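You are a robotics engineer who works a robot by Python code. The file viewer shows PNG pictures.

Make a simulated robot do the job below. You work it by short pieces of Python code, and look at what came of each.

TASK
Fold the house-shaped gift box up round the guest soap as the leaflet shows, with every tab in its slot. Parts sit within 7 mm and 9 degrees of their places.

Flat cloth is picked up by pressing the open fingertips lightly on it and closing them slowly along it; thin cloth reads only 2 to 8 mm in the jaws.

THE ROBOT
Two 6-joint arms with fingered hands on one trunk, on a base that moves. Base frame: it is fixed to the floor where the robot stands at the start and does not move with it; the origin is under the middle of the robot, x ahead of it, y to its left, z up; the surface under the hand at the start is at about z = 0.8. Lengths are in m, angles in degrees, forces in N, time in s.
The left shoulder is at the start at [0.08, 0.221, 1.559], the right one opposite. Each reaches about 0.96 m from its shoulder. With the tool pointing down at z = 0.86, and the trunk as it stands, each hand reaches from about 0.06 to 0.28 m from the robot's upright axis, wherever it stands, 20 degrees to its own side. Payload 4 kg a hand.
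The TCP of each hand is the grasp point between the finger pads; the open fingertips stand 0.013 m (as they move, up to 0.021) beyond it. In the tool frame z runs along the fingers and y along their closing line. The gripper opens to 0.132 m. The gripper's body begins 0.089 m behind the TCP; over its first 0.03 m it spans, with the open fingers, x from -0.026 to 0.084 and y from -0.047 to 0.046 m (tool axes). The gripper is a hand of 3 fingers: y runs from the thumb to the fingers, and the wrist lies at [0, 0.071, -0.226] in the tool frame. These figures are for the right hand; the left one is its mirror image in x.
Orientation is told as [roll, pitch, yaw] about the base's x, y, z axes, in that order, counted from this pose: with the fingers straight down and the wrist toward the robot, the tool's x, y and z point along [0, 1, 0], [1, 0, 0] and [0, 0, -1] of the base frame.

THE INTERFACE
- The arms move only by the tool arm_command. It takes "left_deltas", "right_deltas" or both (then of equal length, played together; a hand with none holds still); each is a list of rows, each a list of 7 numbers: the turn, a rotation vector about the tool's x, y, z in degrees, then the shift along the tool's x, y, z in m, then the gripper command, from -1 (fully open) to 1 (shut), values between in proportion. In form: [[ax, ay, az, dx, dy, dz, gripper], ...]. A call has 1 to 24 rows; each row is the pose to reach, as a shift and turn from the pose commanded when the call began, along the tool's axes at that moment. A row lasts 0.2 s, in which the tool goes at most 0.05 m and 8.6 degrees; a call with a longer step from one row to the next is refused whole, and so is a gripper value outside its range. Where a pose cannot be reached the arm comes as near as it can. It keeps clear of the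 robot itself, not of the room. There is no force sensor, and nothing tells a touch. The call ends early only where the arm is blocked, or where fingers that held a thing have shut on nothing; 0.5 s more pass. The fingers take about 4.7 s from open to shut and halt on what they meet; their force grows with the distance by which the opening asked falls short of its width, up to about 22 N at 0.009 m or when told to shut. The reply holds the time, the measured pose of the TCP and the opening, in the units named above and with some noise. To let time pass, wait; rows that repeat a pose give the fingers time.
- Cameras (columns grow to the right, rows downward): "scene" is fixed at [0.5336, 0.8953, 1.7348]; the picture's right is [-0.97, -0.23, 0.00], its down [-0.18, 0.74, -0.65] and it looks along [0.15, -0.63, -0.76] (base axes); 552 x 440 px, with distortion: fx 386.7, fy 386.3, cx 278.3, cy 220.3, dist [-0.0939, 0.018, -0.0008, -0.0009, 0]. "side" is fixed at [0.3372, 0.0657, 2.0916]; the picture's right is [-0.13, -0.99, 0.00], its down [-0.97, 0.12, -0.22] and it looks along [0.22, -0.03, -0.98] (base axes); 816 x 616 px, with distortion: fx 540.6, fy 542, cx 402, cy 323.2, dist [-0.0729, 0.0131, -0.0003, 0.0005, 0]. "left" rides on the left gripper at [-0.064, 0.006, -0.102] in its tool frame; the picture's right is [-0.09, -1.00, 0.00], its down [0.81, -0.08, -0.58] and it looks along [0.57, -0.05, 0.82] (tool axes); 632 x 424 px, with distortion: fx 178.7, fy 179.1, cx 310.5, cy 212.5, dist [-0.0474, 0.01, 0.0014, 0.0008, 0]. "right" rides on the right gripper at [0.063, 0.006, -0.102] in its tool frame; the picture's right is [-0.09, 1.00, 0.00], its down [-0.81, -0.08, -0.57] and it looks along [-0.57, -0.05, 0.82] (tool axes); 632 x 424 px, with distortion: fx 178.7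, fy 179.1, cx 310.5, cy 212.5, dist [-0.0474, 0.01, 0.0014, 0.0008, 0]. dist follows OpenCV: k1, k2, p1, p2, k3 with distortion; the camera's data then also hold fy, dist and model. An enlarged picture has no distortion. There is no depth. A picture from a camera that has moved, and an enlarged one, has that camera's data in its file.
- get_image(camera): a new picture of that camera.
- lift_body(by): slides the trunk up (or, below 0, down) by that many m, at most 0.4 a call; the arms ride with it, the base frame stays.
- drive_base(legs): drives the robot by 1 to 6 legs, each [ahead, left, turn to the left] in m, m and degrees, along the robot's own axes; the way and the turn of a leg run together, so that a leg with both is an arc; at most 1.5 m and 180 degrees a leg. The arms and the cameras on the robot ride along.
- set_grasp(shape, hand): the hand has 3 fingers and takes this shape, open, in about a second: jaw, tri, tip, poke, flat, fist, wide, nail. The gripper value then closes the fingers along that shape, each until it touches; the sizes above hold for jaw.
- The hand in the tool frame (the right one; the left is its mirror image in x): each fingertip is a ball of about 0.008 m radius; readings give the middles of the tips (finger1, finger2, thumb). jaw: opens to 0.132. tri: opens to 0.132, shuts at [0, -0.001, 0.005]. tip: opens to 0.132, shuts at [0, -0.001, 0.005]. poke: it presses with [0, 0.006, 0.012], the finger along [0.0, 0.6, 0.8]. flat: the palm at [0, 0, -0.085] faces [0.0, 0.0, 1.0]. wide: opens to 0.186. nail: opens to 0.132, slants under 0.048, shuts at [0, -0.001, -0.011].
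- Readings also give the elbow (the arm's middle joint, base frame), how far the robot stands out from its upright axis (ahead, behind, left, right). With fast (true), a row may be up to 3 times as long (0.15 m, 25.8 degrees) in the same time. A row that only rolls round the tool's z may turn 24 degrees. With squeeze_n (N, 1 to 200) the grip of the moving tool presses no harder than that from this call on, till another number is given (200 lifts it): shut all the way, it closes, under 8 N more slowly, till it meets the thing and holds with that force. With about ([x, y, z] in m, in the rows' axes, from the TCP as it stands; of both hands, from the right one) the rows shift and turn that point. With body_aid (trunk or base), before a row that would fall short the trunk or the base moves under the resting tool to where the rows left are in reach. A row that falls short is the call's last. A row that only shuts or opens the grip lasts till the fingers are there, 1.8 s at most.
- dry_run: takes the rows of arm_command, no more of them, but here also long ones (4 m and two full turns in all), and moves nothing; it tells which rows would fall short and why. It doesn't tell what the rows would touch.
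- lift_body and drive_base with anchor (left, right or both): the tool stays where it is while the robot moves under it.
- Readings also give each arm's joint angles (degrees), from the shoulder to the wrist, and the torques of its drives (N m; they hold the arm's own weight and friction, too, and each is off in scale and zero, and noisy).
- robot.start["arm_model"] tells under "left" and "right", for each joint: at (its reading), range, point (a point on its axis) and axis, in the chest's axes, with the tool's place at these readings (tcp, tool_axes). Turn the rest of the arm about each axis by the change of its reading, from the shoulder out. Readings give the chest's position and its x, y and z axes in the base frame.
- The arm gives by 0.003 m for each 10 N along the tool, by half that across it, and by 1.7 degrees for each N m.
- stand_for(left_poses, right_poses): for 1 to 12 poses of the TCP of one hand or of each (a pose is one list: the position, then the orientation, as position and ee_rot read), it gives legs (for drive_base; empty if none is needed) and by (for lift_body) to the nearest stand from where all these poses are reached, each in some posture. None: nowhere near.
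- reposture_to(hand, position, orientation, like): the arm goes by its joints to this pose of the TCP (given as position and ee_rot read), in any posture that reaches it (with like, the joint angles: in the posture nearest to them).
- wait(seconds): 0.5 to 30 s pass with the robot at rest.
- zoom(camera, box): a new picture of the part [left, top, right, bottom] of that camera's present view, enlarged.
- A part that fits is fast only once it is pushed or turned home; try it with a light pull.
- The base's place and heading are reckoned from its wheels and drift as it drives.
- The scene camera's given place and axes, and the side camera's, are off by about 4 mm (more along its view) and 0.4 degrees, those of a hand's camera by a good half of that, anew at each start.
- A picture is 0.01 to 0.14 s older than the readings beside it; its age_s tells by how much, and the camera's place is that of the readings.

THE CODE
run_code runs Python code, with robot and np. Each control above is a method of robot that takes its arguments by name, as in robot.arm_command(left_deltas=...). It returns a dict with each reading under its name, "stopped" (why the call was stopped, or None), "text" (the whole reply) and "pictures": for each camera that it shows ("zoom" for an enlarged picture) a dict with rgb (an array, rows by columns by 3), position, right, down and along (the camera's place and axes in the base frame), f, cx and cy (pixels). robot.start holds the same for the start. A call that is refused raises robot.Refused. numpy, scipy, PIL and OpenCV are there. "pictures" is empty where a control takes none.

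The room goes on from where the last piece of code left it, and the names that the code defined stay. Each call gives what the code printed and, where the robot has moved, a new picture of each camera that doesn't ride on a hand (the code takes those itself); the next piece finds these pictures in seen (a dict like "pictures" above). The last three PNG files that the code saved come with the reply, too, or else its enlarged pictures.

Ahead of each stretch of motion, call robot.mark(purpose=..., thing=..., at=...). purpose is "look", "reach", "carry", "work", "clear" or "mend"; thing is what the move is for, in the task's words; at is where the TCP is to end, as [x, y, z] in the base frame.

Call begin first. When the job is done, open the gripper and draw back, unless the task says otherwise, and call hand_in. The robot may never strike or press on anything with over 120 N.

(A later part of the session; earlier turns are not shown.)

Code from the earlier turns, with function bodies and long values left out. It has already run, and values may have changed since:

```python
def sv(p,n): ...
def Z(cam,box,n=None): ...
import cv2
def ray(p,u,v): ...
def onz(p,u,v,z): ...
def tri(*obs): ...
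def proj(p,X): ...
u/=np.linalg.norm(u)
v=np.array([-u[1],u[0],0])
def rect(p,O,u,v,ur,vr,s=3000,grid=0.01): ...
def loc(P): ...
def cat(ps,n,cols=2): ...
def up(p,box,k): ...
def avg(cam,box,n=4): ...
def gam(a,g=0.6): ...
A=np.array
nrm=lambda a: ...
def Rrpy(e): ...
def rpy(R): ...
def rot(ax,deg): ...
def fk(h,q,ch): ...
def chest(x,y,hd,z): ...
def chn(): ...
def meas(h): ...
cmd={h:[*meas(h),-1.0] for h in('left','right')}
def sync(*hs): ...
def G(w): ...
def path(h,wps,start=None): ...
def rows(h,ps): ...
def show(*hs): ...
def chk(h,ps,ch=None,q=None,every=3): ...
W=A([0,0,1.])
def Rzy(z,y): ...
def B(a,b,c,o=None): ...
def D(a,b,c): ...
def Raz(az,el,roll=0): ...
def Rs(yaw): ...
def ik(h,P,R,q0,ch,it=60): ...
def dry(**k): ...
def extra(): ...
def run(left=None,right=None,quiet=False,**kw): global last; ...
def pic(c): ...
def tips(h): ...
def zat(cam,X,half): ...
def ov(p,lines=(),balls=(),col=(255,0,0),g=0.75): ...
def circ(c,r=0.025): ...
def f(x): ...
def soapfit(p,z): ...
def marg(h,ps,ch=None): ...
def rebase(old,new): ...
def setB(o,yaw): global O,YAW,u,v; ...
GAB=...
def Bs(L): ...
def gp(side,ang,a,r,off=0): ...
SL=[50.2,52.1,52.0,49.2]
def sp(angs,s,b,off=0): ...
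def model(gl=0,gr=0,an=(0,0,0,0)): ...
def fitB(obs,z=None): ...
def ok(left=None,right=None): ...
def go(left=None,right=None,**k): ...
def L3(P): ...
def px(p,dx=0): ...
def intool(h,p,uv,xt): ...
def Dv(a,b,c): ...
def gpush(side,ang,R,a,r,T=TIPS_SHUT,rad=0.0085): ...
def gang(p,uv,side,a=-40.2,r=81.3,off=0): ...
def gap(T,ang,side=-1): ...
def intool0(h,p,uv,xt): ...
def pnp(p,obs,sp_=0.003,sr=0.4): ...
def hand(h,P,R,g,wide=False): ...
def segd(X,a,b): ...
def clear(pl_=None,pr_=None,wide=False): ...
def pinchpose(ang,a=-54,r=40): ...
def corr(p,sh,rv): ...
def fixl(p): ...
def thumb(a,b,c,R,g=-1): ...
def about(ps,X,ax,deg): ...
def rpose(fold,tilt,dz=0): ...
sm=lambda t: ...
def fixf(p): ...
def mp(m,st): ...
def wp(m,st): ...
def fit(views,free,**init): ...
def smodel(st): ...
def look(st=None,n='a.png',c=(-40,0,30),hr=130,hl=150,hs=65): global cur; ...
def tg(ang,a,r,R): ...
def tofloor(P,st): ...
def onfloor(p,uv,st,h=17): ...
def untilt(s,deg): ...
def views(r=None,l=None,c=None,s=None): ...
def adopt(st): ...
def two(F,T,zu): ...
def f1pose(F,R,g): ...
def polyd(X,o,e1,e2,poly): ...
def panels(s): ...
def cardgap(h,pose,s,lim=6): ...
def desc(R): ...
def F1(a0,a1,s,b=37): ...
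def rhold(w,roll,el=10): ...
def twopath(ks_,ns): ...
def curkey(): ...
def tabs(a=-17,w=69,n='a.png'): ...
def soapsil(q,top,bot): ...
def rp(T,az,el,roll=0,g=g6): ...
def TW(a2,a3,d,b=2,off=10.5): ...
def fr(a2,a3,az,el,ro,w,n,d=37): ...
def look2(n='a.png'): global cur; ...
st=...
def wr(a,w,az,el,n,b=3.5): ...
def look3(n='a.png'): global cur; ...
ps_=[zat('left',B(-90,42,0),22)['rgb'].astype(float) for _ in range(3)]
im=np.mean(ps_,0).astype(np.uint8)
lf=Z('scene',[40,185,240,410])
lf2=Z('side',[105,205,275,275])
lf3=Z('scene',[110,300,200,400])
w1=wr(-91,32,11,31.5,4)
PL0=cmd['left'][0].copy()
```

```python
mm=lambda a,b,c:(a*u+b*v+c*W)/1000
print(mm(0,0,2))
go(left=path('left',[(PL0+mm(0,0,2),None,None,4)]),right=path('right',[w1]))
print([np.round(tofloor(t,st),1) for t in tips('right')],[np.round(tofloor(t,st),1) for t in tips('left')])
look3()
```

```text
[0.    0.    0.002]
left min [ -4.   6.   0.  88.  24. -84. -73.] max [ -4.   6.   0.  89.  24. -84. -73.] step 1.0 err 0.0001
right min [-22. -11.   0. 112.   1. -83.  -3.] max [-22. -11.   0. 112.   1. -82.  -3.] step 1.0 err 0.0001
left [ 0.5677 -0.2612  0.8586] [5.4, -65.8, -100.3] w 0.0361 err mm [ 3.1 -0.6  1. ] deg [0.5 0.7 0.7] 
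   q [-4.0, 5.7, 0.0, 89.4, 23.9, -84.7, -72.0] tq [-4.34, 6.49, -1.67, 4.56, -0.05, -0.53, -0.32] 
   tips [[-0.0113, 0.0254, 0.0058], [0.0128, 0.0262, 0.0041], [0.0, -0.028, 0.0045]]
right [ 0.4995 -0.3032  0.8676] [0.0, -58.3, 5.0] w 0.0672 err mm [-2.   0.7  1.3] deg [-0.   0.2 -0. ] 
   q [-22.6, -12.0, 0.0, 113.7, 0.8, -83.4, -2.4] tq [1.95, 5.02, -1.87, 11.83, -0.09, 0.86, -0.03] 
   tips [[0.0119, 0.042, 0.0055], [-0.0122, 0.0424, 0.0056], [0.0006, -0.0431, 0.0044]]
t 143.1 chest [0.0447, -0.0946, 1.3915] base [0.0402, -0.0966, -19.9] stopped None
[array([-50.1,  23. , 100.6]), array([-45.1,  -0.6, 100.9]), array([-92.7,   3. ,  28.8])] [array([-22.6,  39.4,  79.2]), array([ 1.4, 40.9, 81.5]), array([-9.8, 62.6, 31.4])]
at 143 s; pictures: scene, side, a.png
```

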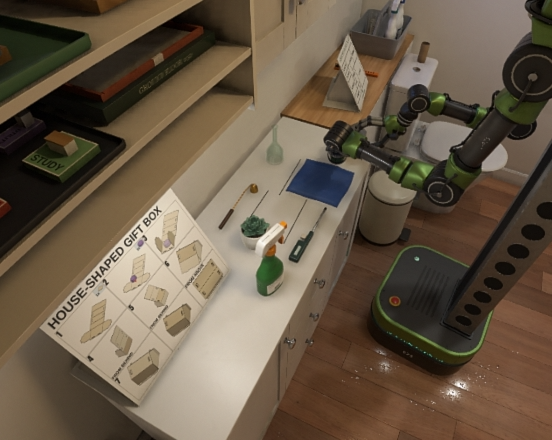

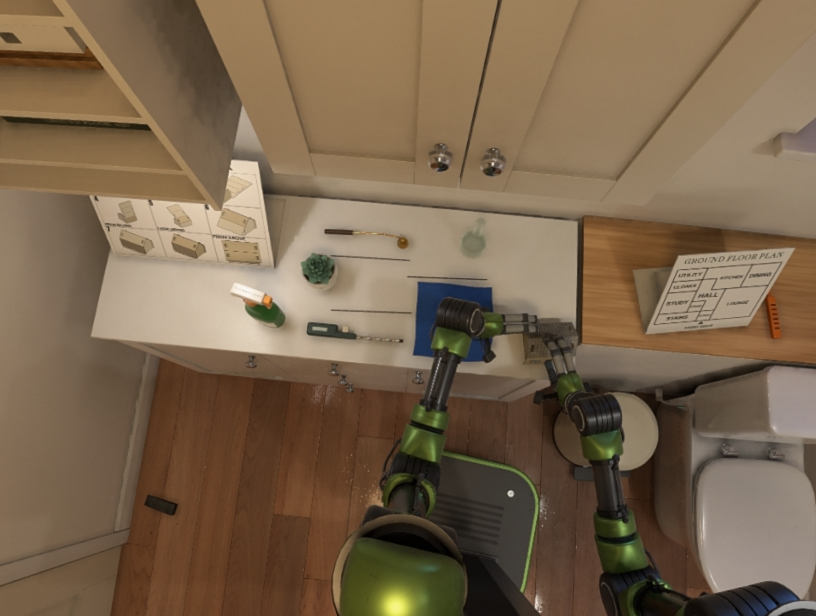

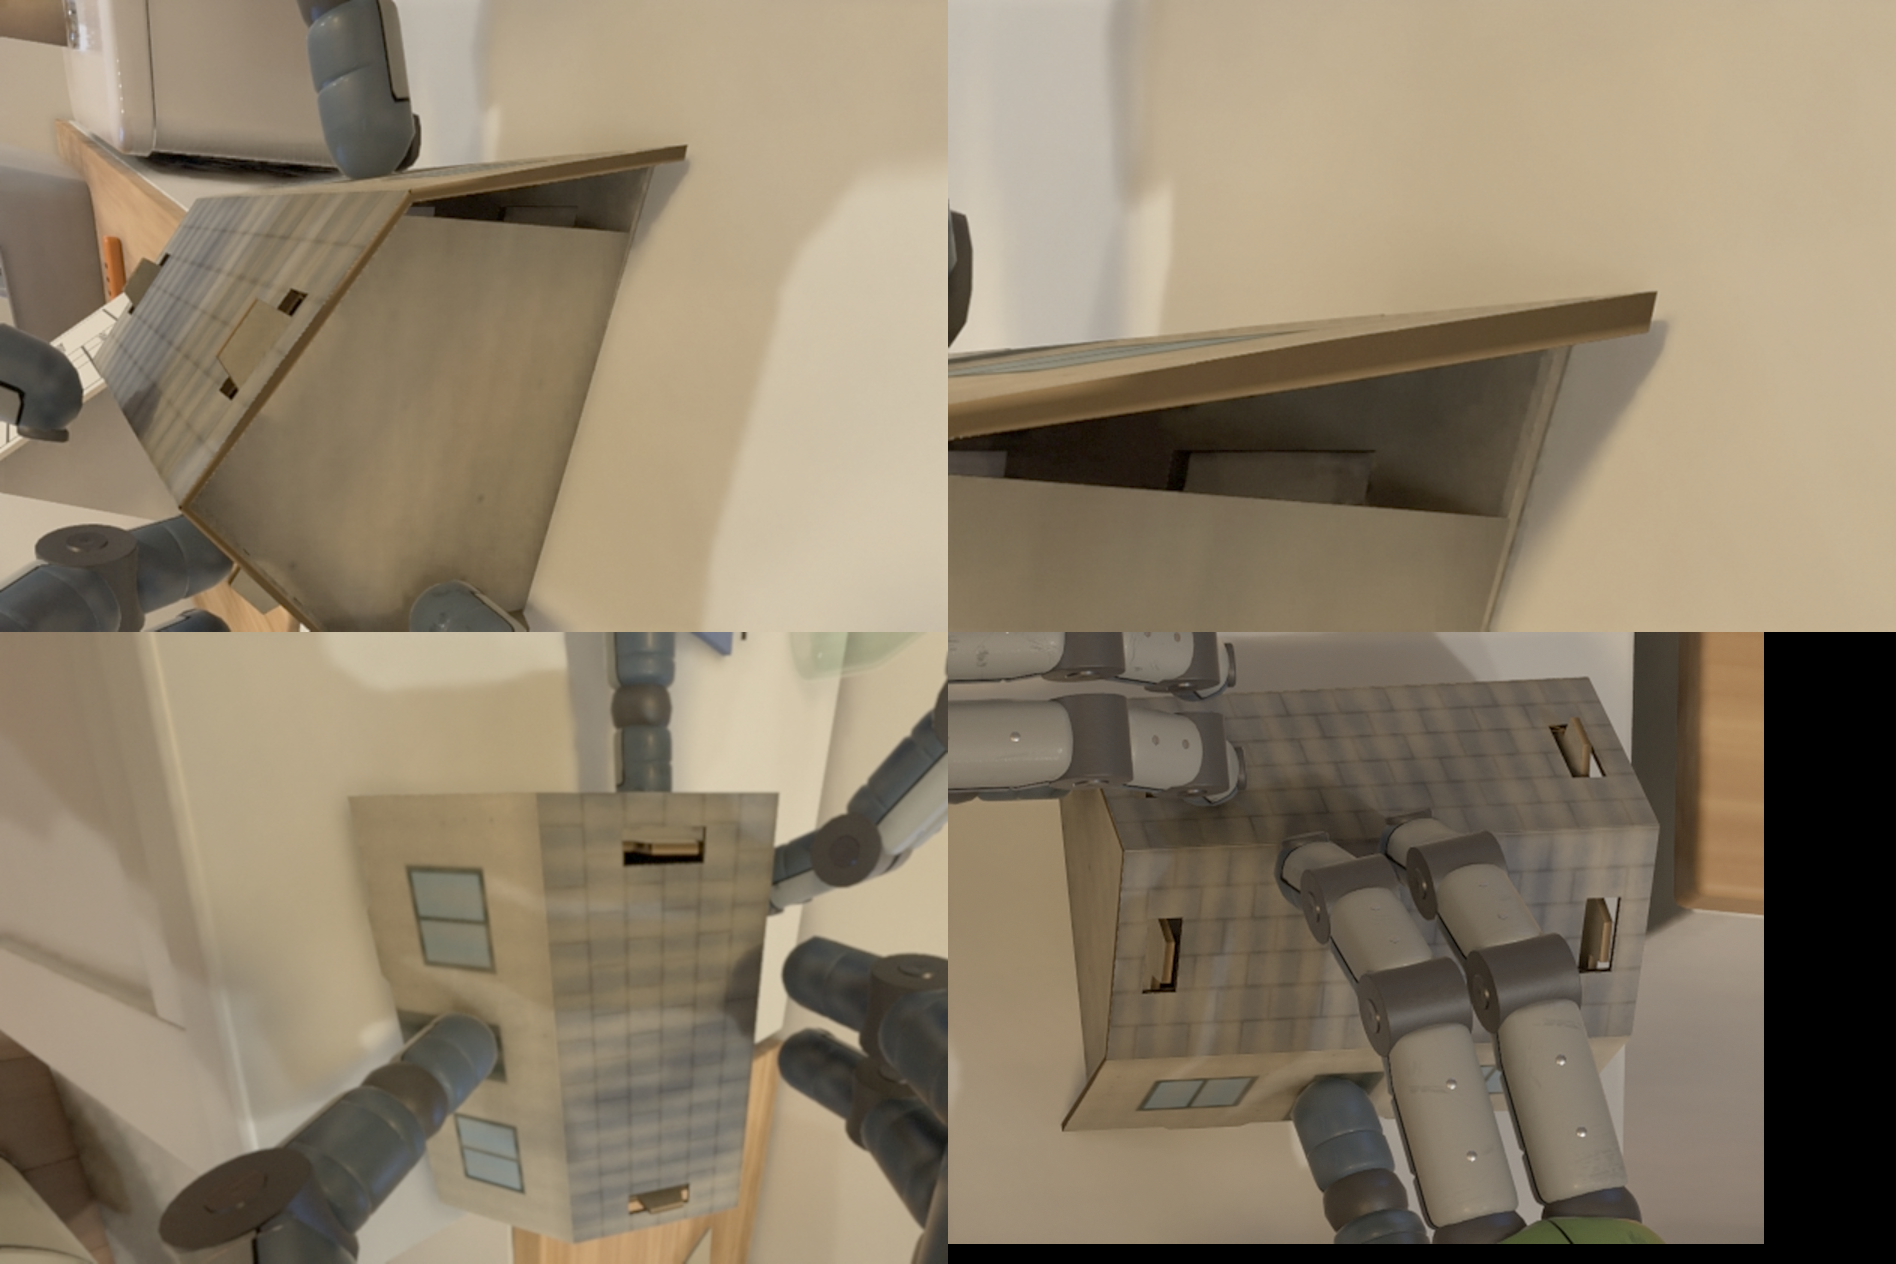

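```python
ws=[wr(-100,26,11,28,3),wr(-108,23,11,24,3)]
robot.mark(purpose='mend',thing='gift box front wall',at=[float(x) for x in ws[-1][0]])
go(left=path('left',[(PL0+mm(1,0,0.5),None,None,3)]),right=path('right',ws))
print([np.round(tofloor(t,st),1) for t in tips('right')],[np.round(tofloor(t,st),1) for t in tips('left')])
print(SL,GAB)
look3()
```

```text
left min [ -4.   6.   0.  88.  24. -84. -73.] max [ -4.   6.   0.  89.  24. -84. -73.] step 1.0 err 0.0001
right min [-22. -18.   0. 112.   1. -80.  -3.] max [-22. -13.   0. 113.   1. -69.  -3.] step 3.0 err 0.0002
left [ 0.5676 -0.2613  0.8577] [5.6, -65.8, -100.5] w 0.0376 err mm [ 2.  -0.6  1.6] deg [0.4 0.6 0.7] 
   q [-4.0, 5.8, 0.0, 89.2, 23.9, -84.6, -72.2] tq [-3.59, 6.34, -1.57, 4.73, -0.32, -0.3, -0.16] 
   tips [[-0.0116, 0.0269, 0.0051], [0.0128, 0.0262, 0.0041], [0.0, -0.028, 0.0045]]
right [ 0.4788 -0.3006  0.863 ] [-0.2, -66.0, 4.9] w 0.0685 err mm [-0.6  2.   3.6] deg [-0.1 -0.  -0.3] 
   q [-23.0, -18.9, 0.0, 114.5, 0.8, -69.6, -2.0] tq [0.85, 2.46, -2.24, 10.32, 0.04, 0.45, -0.02] 
   tips [[0.0119, 0.042, 0.0055], [-0.0122, 0.0424, 0.0056], [-0.0004, -0.044, 0.0035]]
t 144.8 chest [0.0444, -0.0948, 1.3915] base [0.0401, -0.0966, -19.9] stopped None
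[array([-75.4,  22.4,  99.3]), array([-70.6,  -1.2,  99.7]), array([-109.2,    3.3,   21.6])] [array([-23.1,  39.4,  79.9]), array([ 1.3, 40.8, 80.6]), array([-9.8, 62.5, 30.5])]
[50.2, 52.1, 52.0, 49.2] [[ -1.5   0. ]
 [ -1.5  49. ]
 [-15.5  61. ]
 [-12.6  67.7]
 [-20.1  73.9]
 [-26.8  70.1]
 [-40.2  81.3]
 [-53.6  70.1]
 [-60.3  73.9]
 [-67.8  67.7]
 [-64.9  61. ]
 [-78.8  49. ]
 [-78.8   0. ]]
at 145 s; pictures: scene, side, a.png
```

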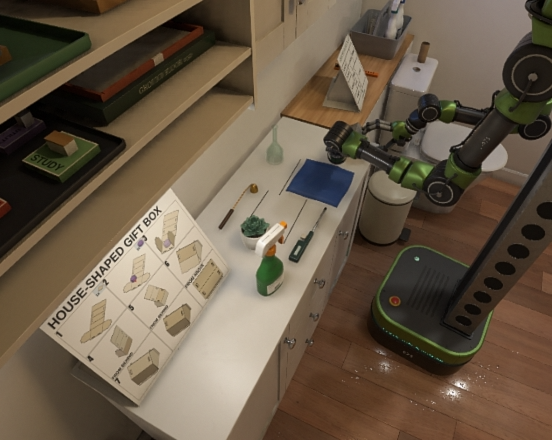

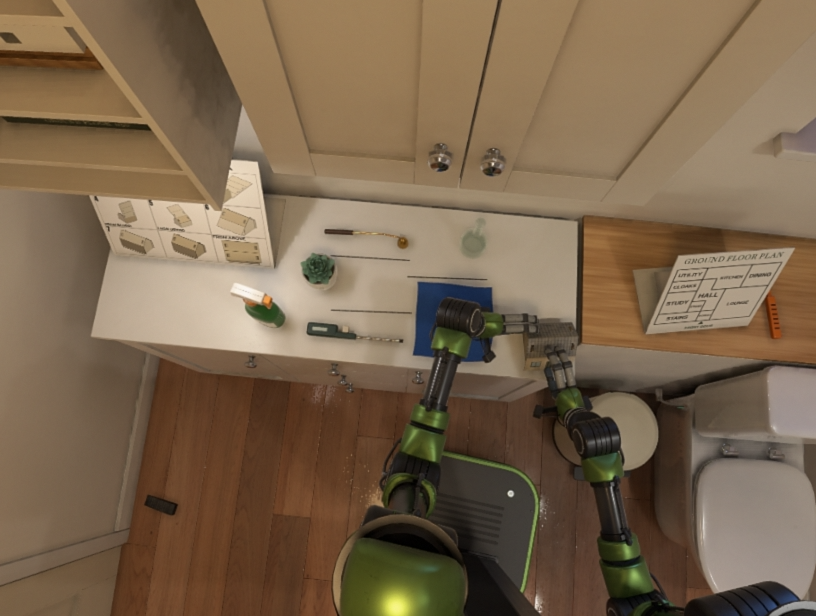

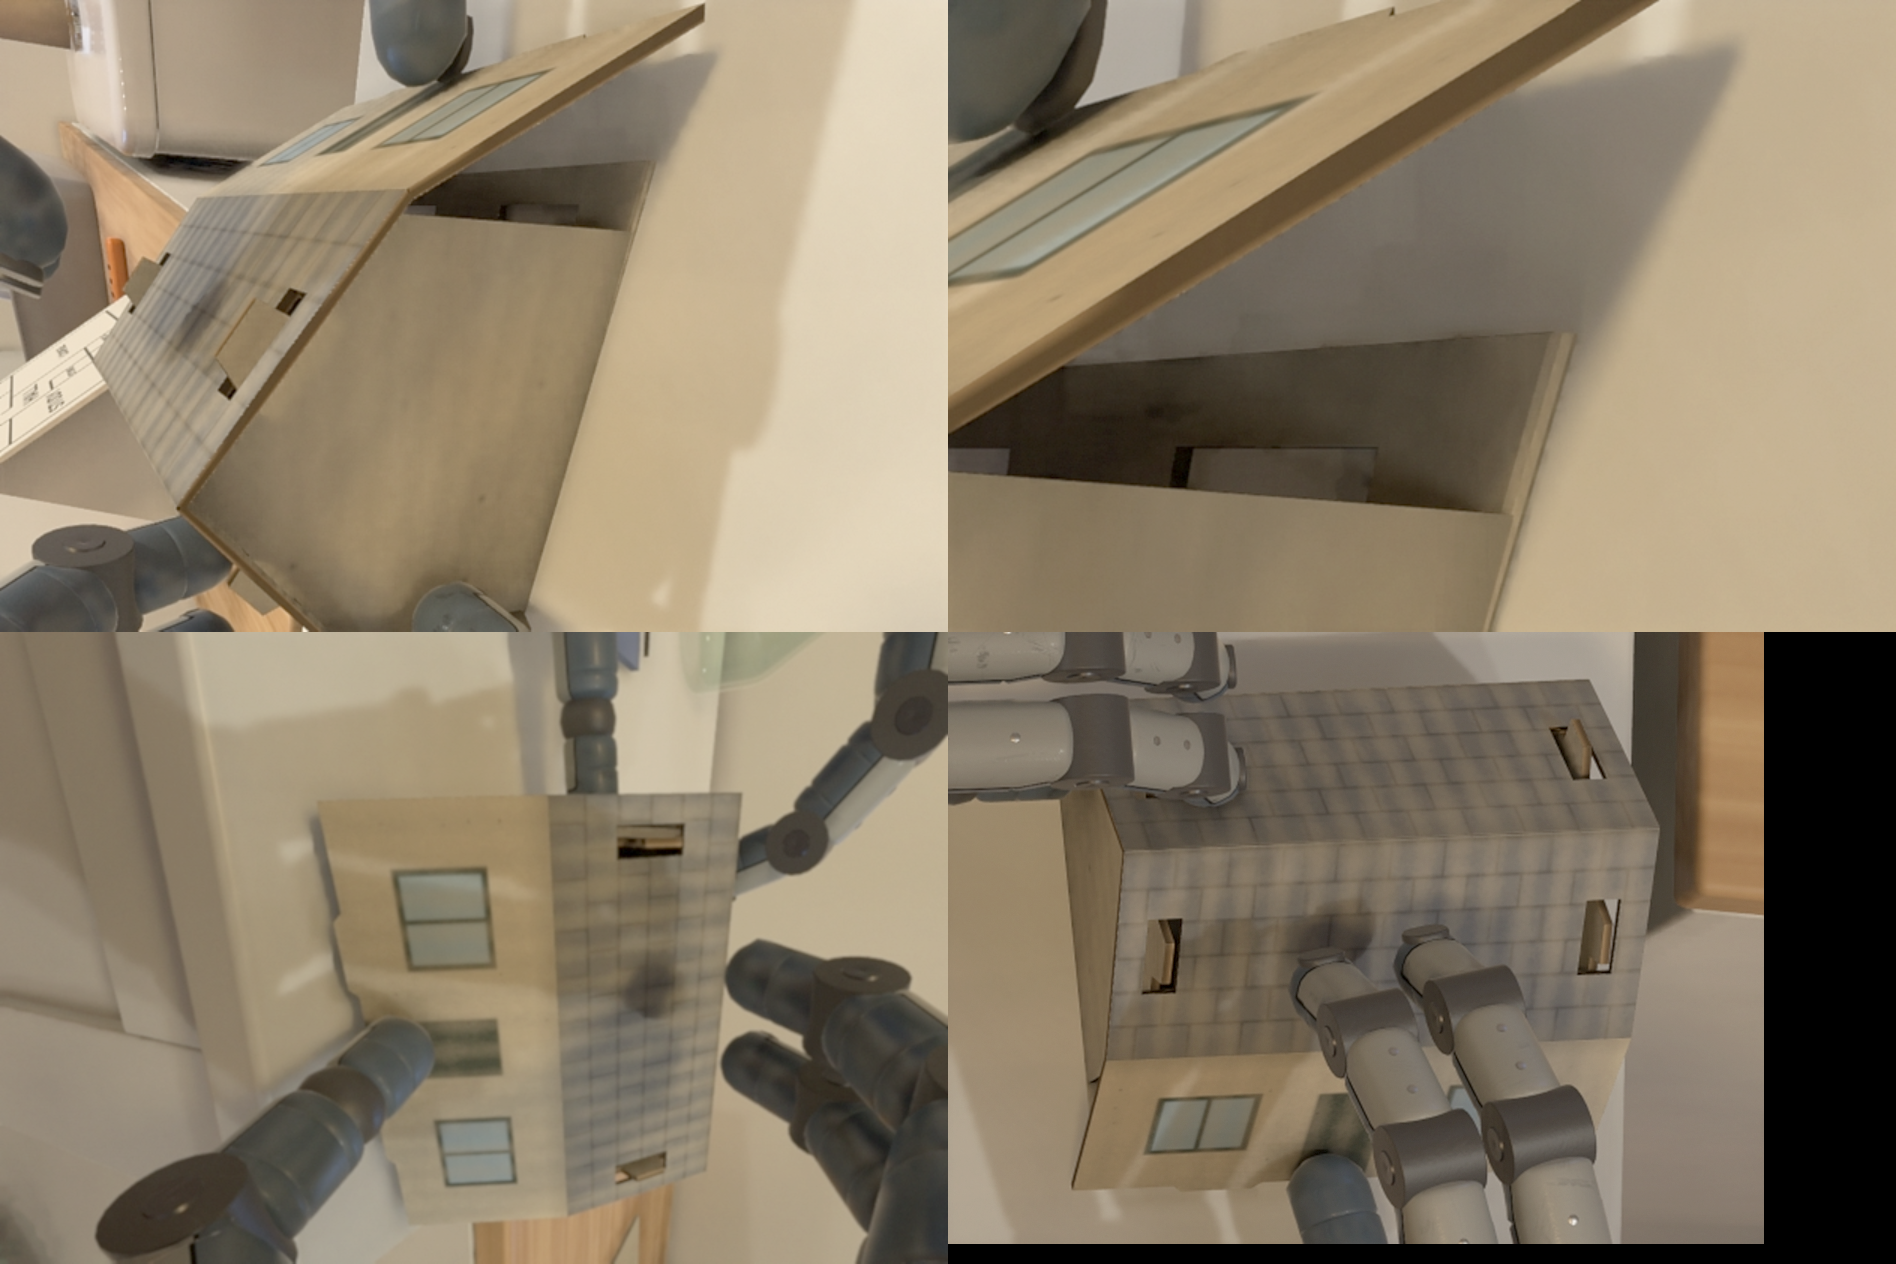

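```python
ws=[wr(-102,17.5,11,23,3,b=7),wr(-95,14.5,11,22,3,b=9),wr(-89,15,11,22,4,b=10)]
pR=path('right',ws); pL=path('left',[(PL0+mm(0.5,0,-1),None,None,4),(None,None,None,6)])
print(clear(pL,pR), cardgap('right',pR[-1],dict(st,a2=79,a3=45,du=-1.4)))
robot.mark(purpose='work',thing='gift box front wall',at=[float(x) for x in ws[-1][0]])
go(left=pL,right=pR)
print([np.round(tofloor(t,st),1) for t in tips('right')],[np.round(tofloor(t,st),1) for t in tips('left')])
look3()
```

```text
{'left table': (17.4, 'th2', 3), 'left flask': (168.4, 'palm', 0), 'right table': (2.0, 'th0', 6), 'right flask': (264.7, 'f10', 9), 'sign': (253.2, 'f20', 9), 'hands': (20.0, 'f10/f10', 9)}
None {'roof2:f20': 4, 'front:th0': -3}
left min [ -4.   6.   0.  88.  24. -84. -73.] max [ -4.   6.   0.  88.  24. -84. -73.] step 1.0 err 0.0001
right min [-23. -18.   0. 109.   1. -68.  -3.] max [-22. -16.   0. 113.   1. -65.  -2.] step 2.0 err 0.0002
left [ 0.5672 -0.2609  0.8573] [5.5, -66.0, -100.2] w 0.0387 err mm [ 2.1 -0.3  2.7] deg [0.2 0.7 0.9] 
   q [-3.8, 5.8, 0.0, 89.0, 24.1, -84.4, -72.1] tq [-5.34, 4.74, -2.16, 3.45, -0.18, -1.0, -0.59] 
   tips [[-0.0116, 0.0269, 0.0051], [0.0128, 0.0262, 0.0041], [0.0, -0.028, 0.0045]]
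right [ 0.4919 -0.297   0.8552] [-0.5, -67.2, 5.3] w 0.068 err mm [-5.7  1.3  3.3] deg [-0.3  0.8 -0.2] 
   q [-23.7, -17.2, 0.0, 111.1, 0.4, -66.7, -1.3] tq [0.93, 6.42, -1.4, 9.87, 0.06, 1.3, -0.07] 
   tips [[0.0119, 0.042, 0.0055], [-0.0122, 0.0424, 0.0056], [0.0002, -0.0426, 0.0036]]
t 147.2 chest [0.0441, -0.0939, 1.3908] base [0.0401, -0.0966, -19.9] stopped None
[array([-63.6,  27.3,  91.9]), array([-58.7,   3.7,  92.4]), array([-95.2,   9. ,  14.7])] [array([-23.4,  39.7,  79.6]), array([ 1. , 41.3, 80.3]), array([-10.3,  62.7,  30.1])]
at 147 s; pictures: scene, side, a.png
```

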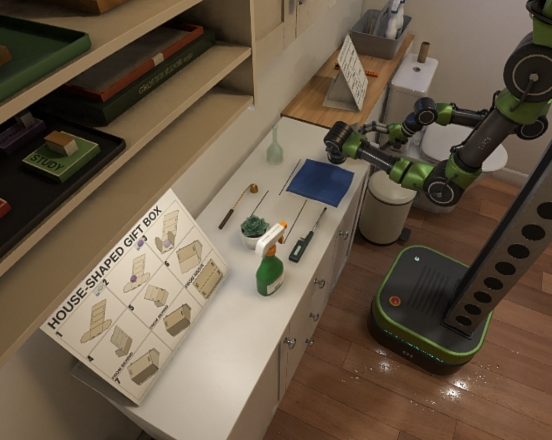

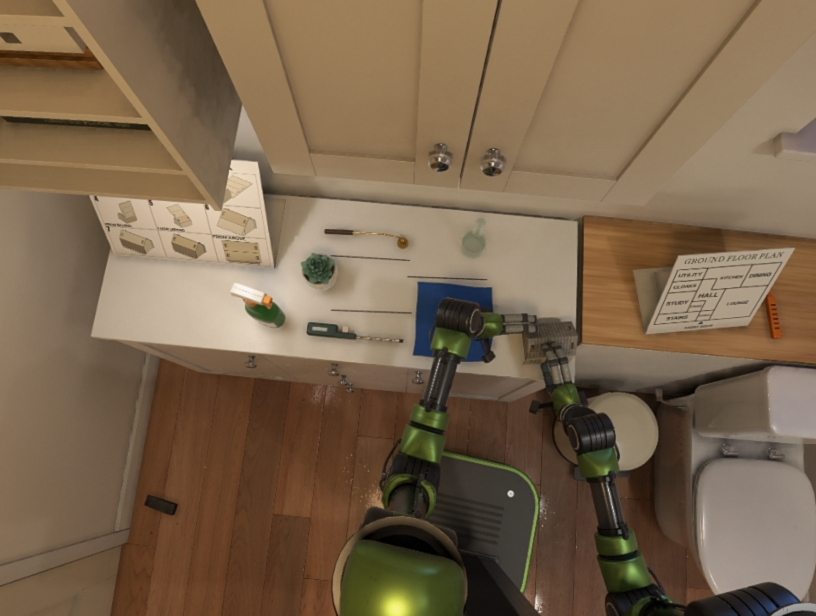

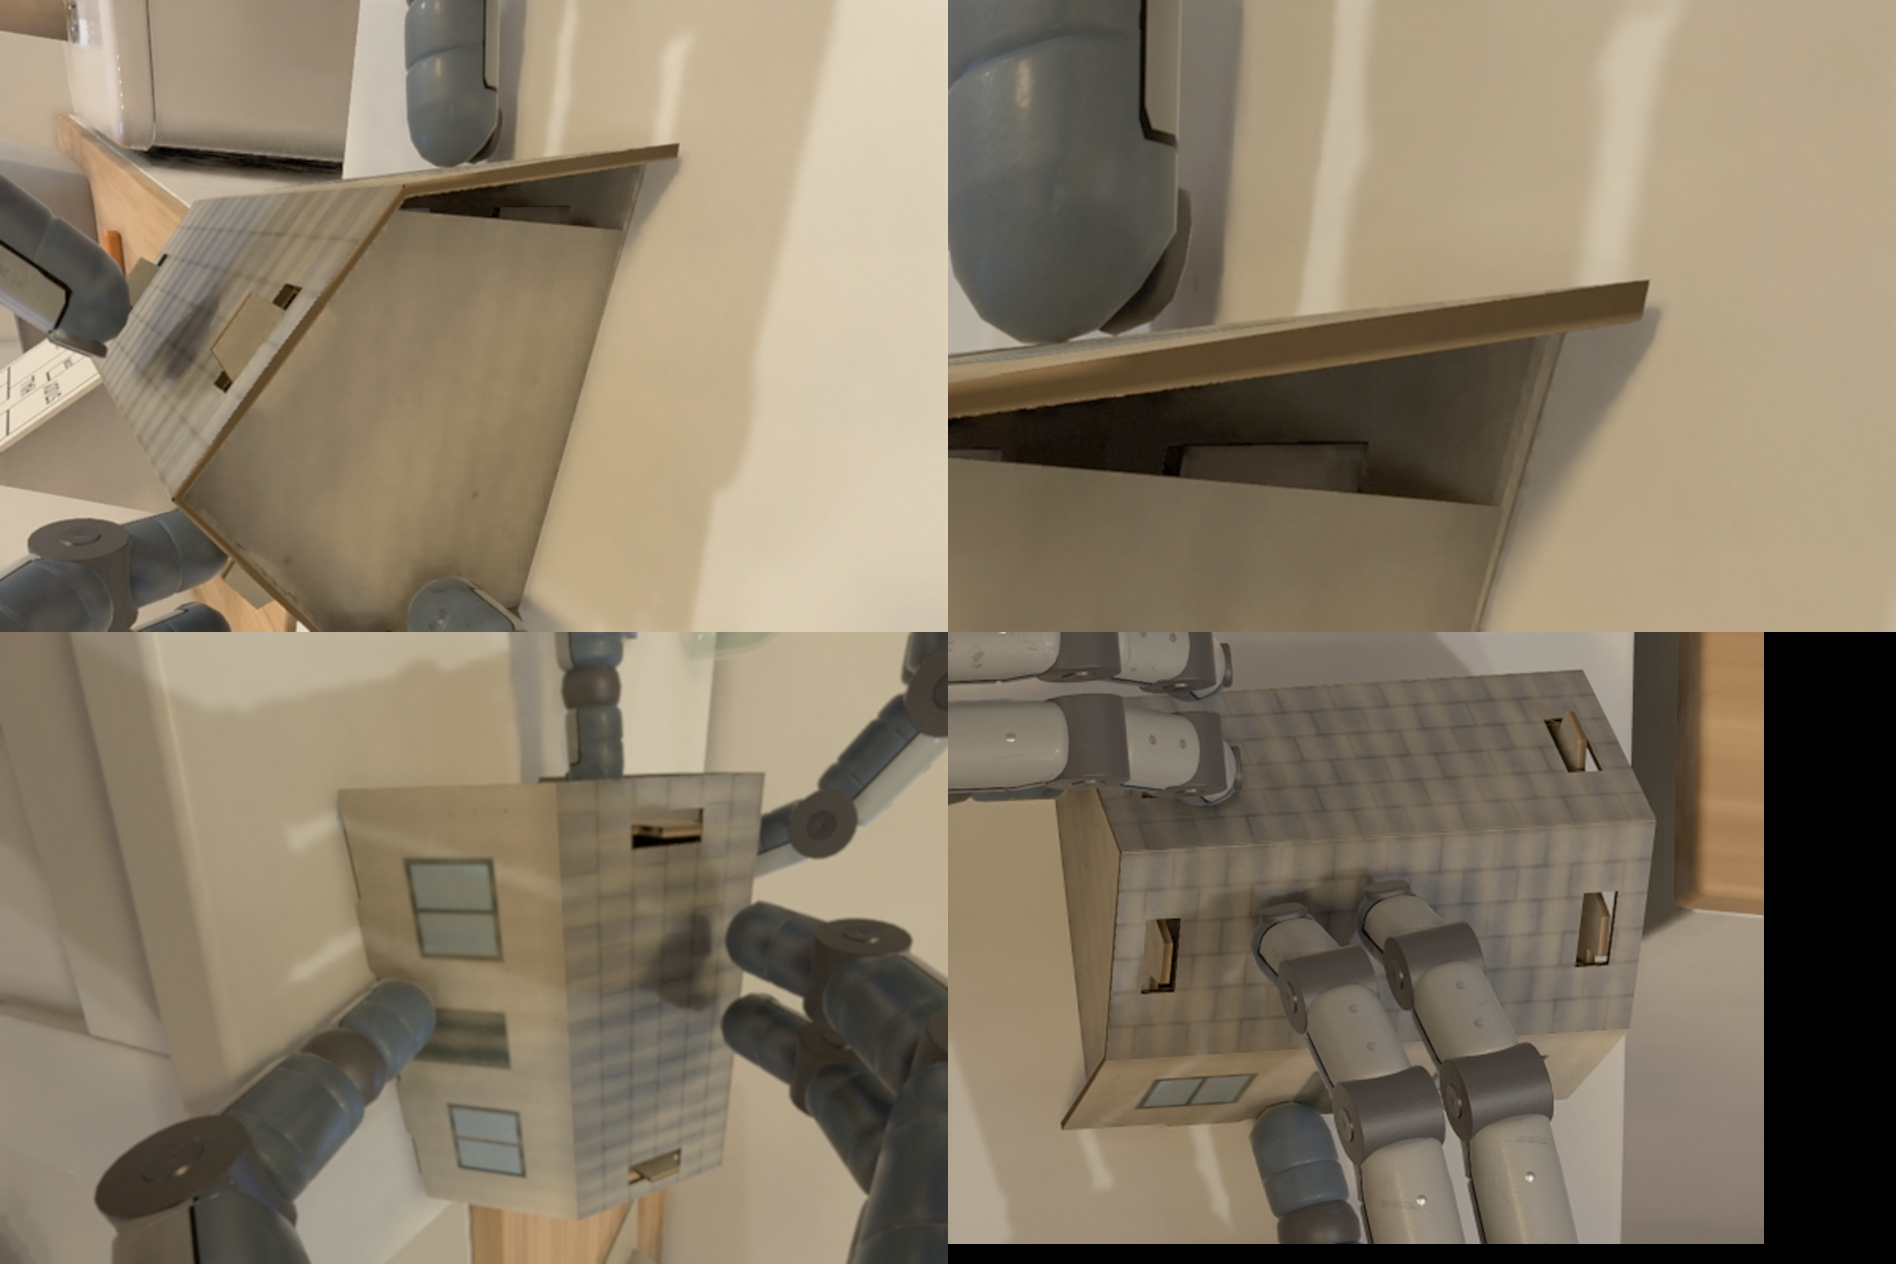

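```python
def zavg(cam,X,half,n=3):
    ps=[zat(cam,X,half)]
    return ps[0]
def stretch(im,lo=0.5,hi=99.5):
    im=im.astype(float);a,b=np.percentile(im,[lo,hi]);return np.clip((im-a)/(b-a)*255,0,255).astype(np.uint8)
r1=zat('right',B(-92,38,-1),42); r2=zat('right',B(-90,-32,-1),42); l1=zat('left',B(-88,45,-1),40); s1=fixf(zat('side',B(-92,30,0),14))
cat([cv2.resize(stretch(p['rgb']),None,fx=1.5,fy=1.5,interpolation=cv2.INTER_CUBIC) for p in(r1,r2,l1)]+[stretch(s1['rgb'])],'a.png')
print(L3(A(r1['position'])),L3(A(l1['position'])))
```

```text
[-186.9   54.6   98.7] [-80.  143.4 100.6]
at 147 s; pictures: a.png
```

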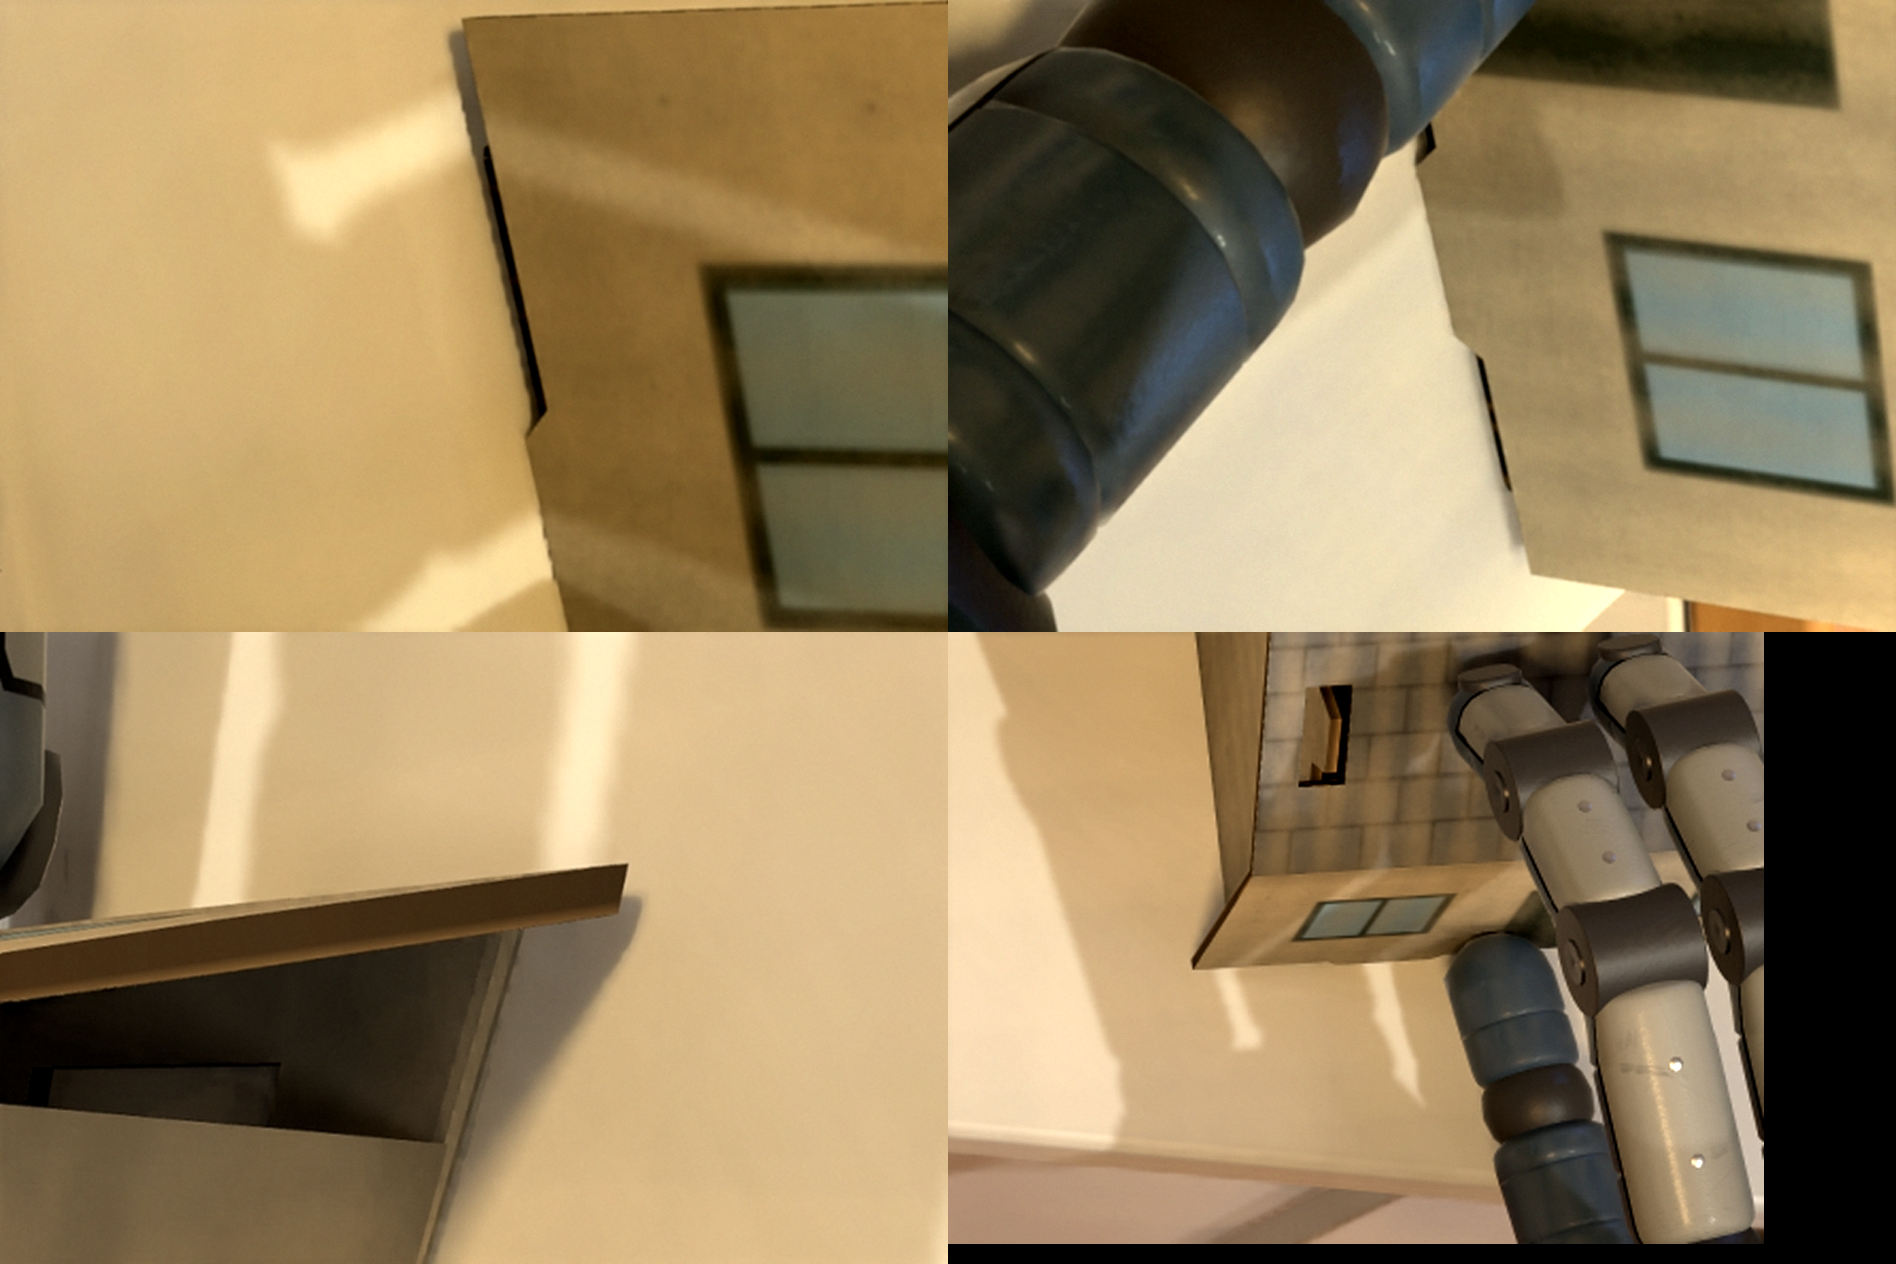

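```python
ws=[wr(-89.5,16.5,11,25,2,b=10),wr(-90,20.5,11,27,3,b=10)]
pR=path('right',ws)
print(cardgap('right',pR[-1],dict(st,a2=79,a3=45,du=-1.4)))
robot.mark(purpose='work',thing='gift box front wall',at=[float(x) for x in ws[-1][0]])
go(right=pR)
print([np.round(tofloor(t,st),1) for t in tips('right')],[np.round(tofloor(t,st),1) for t in tips('left')])
show('left')
look3()
```

```text
{'roof1:f20': 4, 'roof2:f10': 5, 'roof2:f20': 2, 'front:th0': -1}
right min [-23. -15.   0. 110.   1. -74.  -2.] max [-23. -14.   0. 111.   1. -68.  -2.] step 2.0 err 0.0001
right [ 0.4963 -0.2959  0.8577] [0.4, -62.6, 4.6] w 0.0709 err mm [-3.8  1.9  1.5] deg [ 0.1  0.4 -0.1] 
   q [-23.6, -14.6, 0.0, 111.9, 0.7, -74.7, -1.4] tq [1.08, 5.94, -1.37, 12.19, 0.3, 1.33, -0.13] 
   tips [[0.0119, 0.042, 0.0055], [-0.0122, 0.0424, 0.0056], [-0.0001, -0.0451, 0.0048]]
t 148.9 chest [0.0449, -0.0952, 1.3908] base [0.0402, -0.0966, -19.9] stopped None
[array([-56.5,  29.3,  92.7]), array([-51.6,   5.7,  92.9]), array([-94.1,   9.9,  15.7])] [array([-22.3,  39.4,  79.4]), array([ 2.1, 40.9, 80.1]), array([-9.2, 62.3, 29.9])]
left [ 0.5683 -0.2614  0.8571] [5.4, -66.0, -100.1] w 0.0368 err mm [ 3.2 -0.8  2.5] deg [0.3 0.7 0.9] 
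   q [-3.8, 5.8, 0.0, 89.2, 24.0, -84.5, -72.0] tq [-5.61, 4.23, -2.01, 3.87, -0.32, -0.91, -0.51] 
   tips [[-0.0116, 0.0269, 0.0051], [0.0128, 0.0262, 0.0041], [0.0, -0.028, 0.0045]]
t 148.9 chest [0.0449, -0.0952, 1.3908] base [0.0402, -0.0966, -19.9] stopped None
at 149 s; pictures: scene, side, a.png
```

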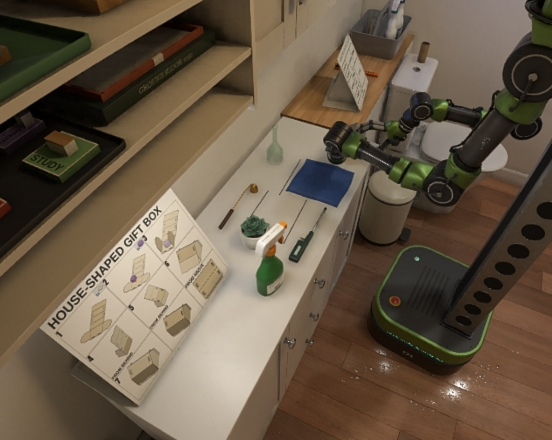

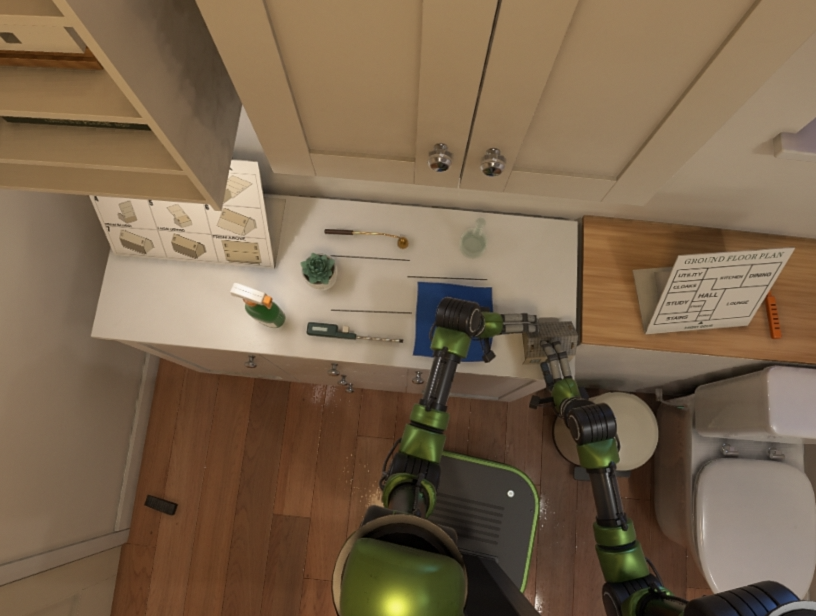

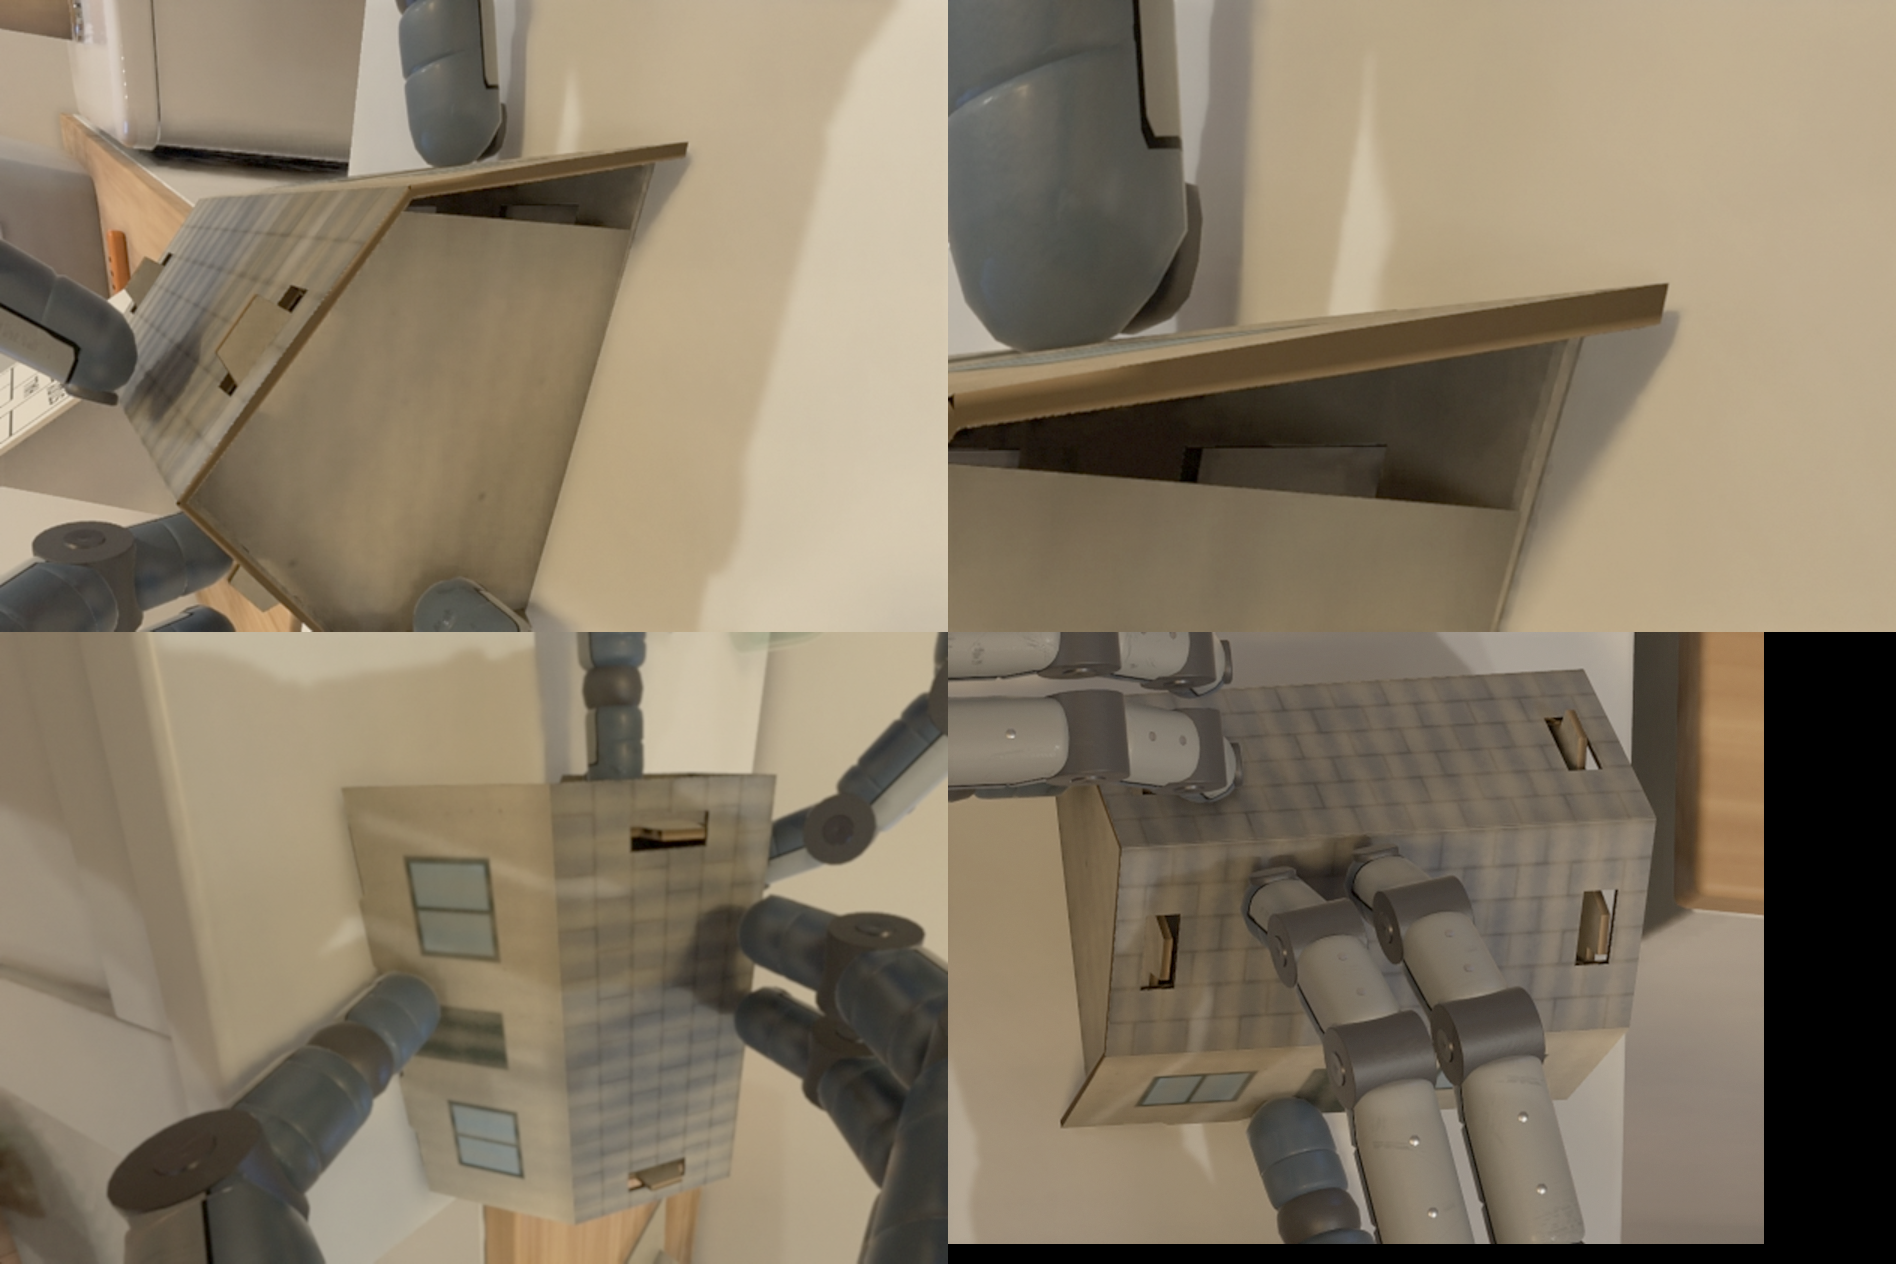

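```python
ws=[wr(-90,24,11,27,4,b=10)]
pR=path('right',ws)
robot.mark(purpose='work',thing='gift box front wall',at=[float(x) for x in ws[-1][0]])
go(right=pR)
def rep():
    print([np.round(tofloor(t,st),1) for t in tips('right')],[np.round(tofloor(t,st),1) for t in tips('left')])
rep();show('left')
look3()
```

```text
right min [-23. -14.   0. 111.   1. -75.  -2.] max [-23. -14.   0. 111.   1. -74.  -2.] step 1.0 err 0.0001
right [ 0.4966 -0.2959  0.8613] [0.7, -62.4, 4.4] w 0.0681 err mm [-3.5  1.9  1.6] deg [0.3 0.6 0. ] 
   q [-23.7, -14.5, 0.0, 112.4, 0.8, -75.4, -1.3] tq [1.27, 6.79, -1.77, 14.13, 0.19, 1.52, -0.16] 
   tips [[0.0119, 0.042, 0.0055], [-0.0122, 0.0424, 0.0056], [-0.0005, -0.0434, 0.0044]]
t 150.3 chest [0.0448, -0.0952, 1.3908] base [0.0401, -0.0966, -19.9] stopped None
[array([-56.1,  29.3,  96.2]), array([-51.1,   5.7,  96.4]), array([-93.5,   9.6,  21. ])] [array([-22.2,  39.4,  79.5]), array([ 2.2, 40.9, 80.2]), array([-9.1, 62.4, 30. ])]
left [ 0.5684 -0.2614  0.8572] [5.3, -66.0, -100.1] w 0.0367 err mm [ 3.3 -0.8  2.6] deg [0.3 0.7 0.8] 
   q [-3.8, 5.8, 0.0, 89.1, 24.1, -84.5, -72.0] tq [-5.85, 4.53, -2.01, 4.12, -0.25, -1.13, -0.6] 
   tips [[-0.0116, 0.0269, 0.0051], [0.0128, 0.0262, 0.0041], [0.0, -0.028, 0.0045]]
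t 150.3 chest [0.0448, -0.0952, 1.3908] base [0.0401, -0.0966, -19.9] stopped None
at 150 s; pictures: scene, side, a.png
```

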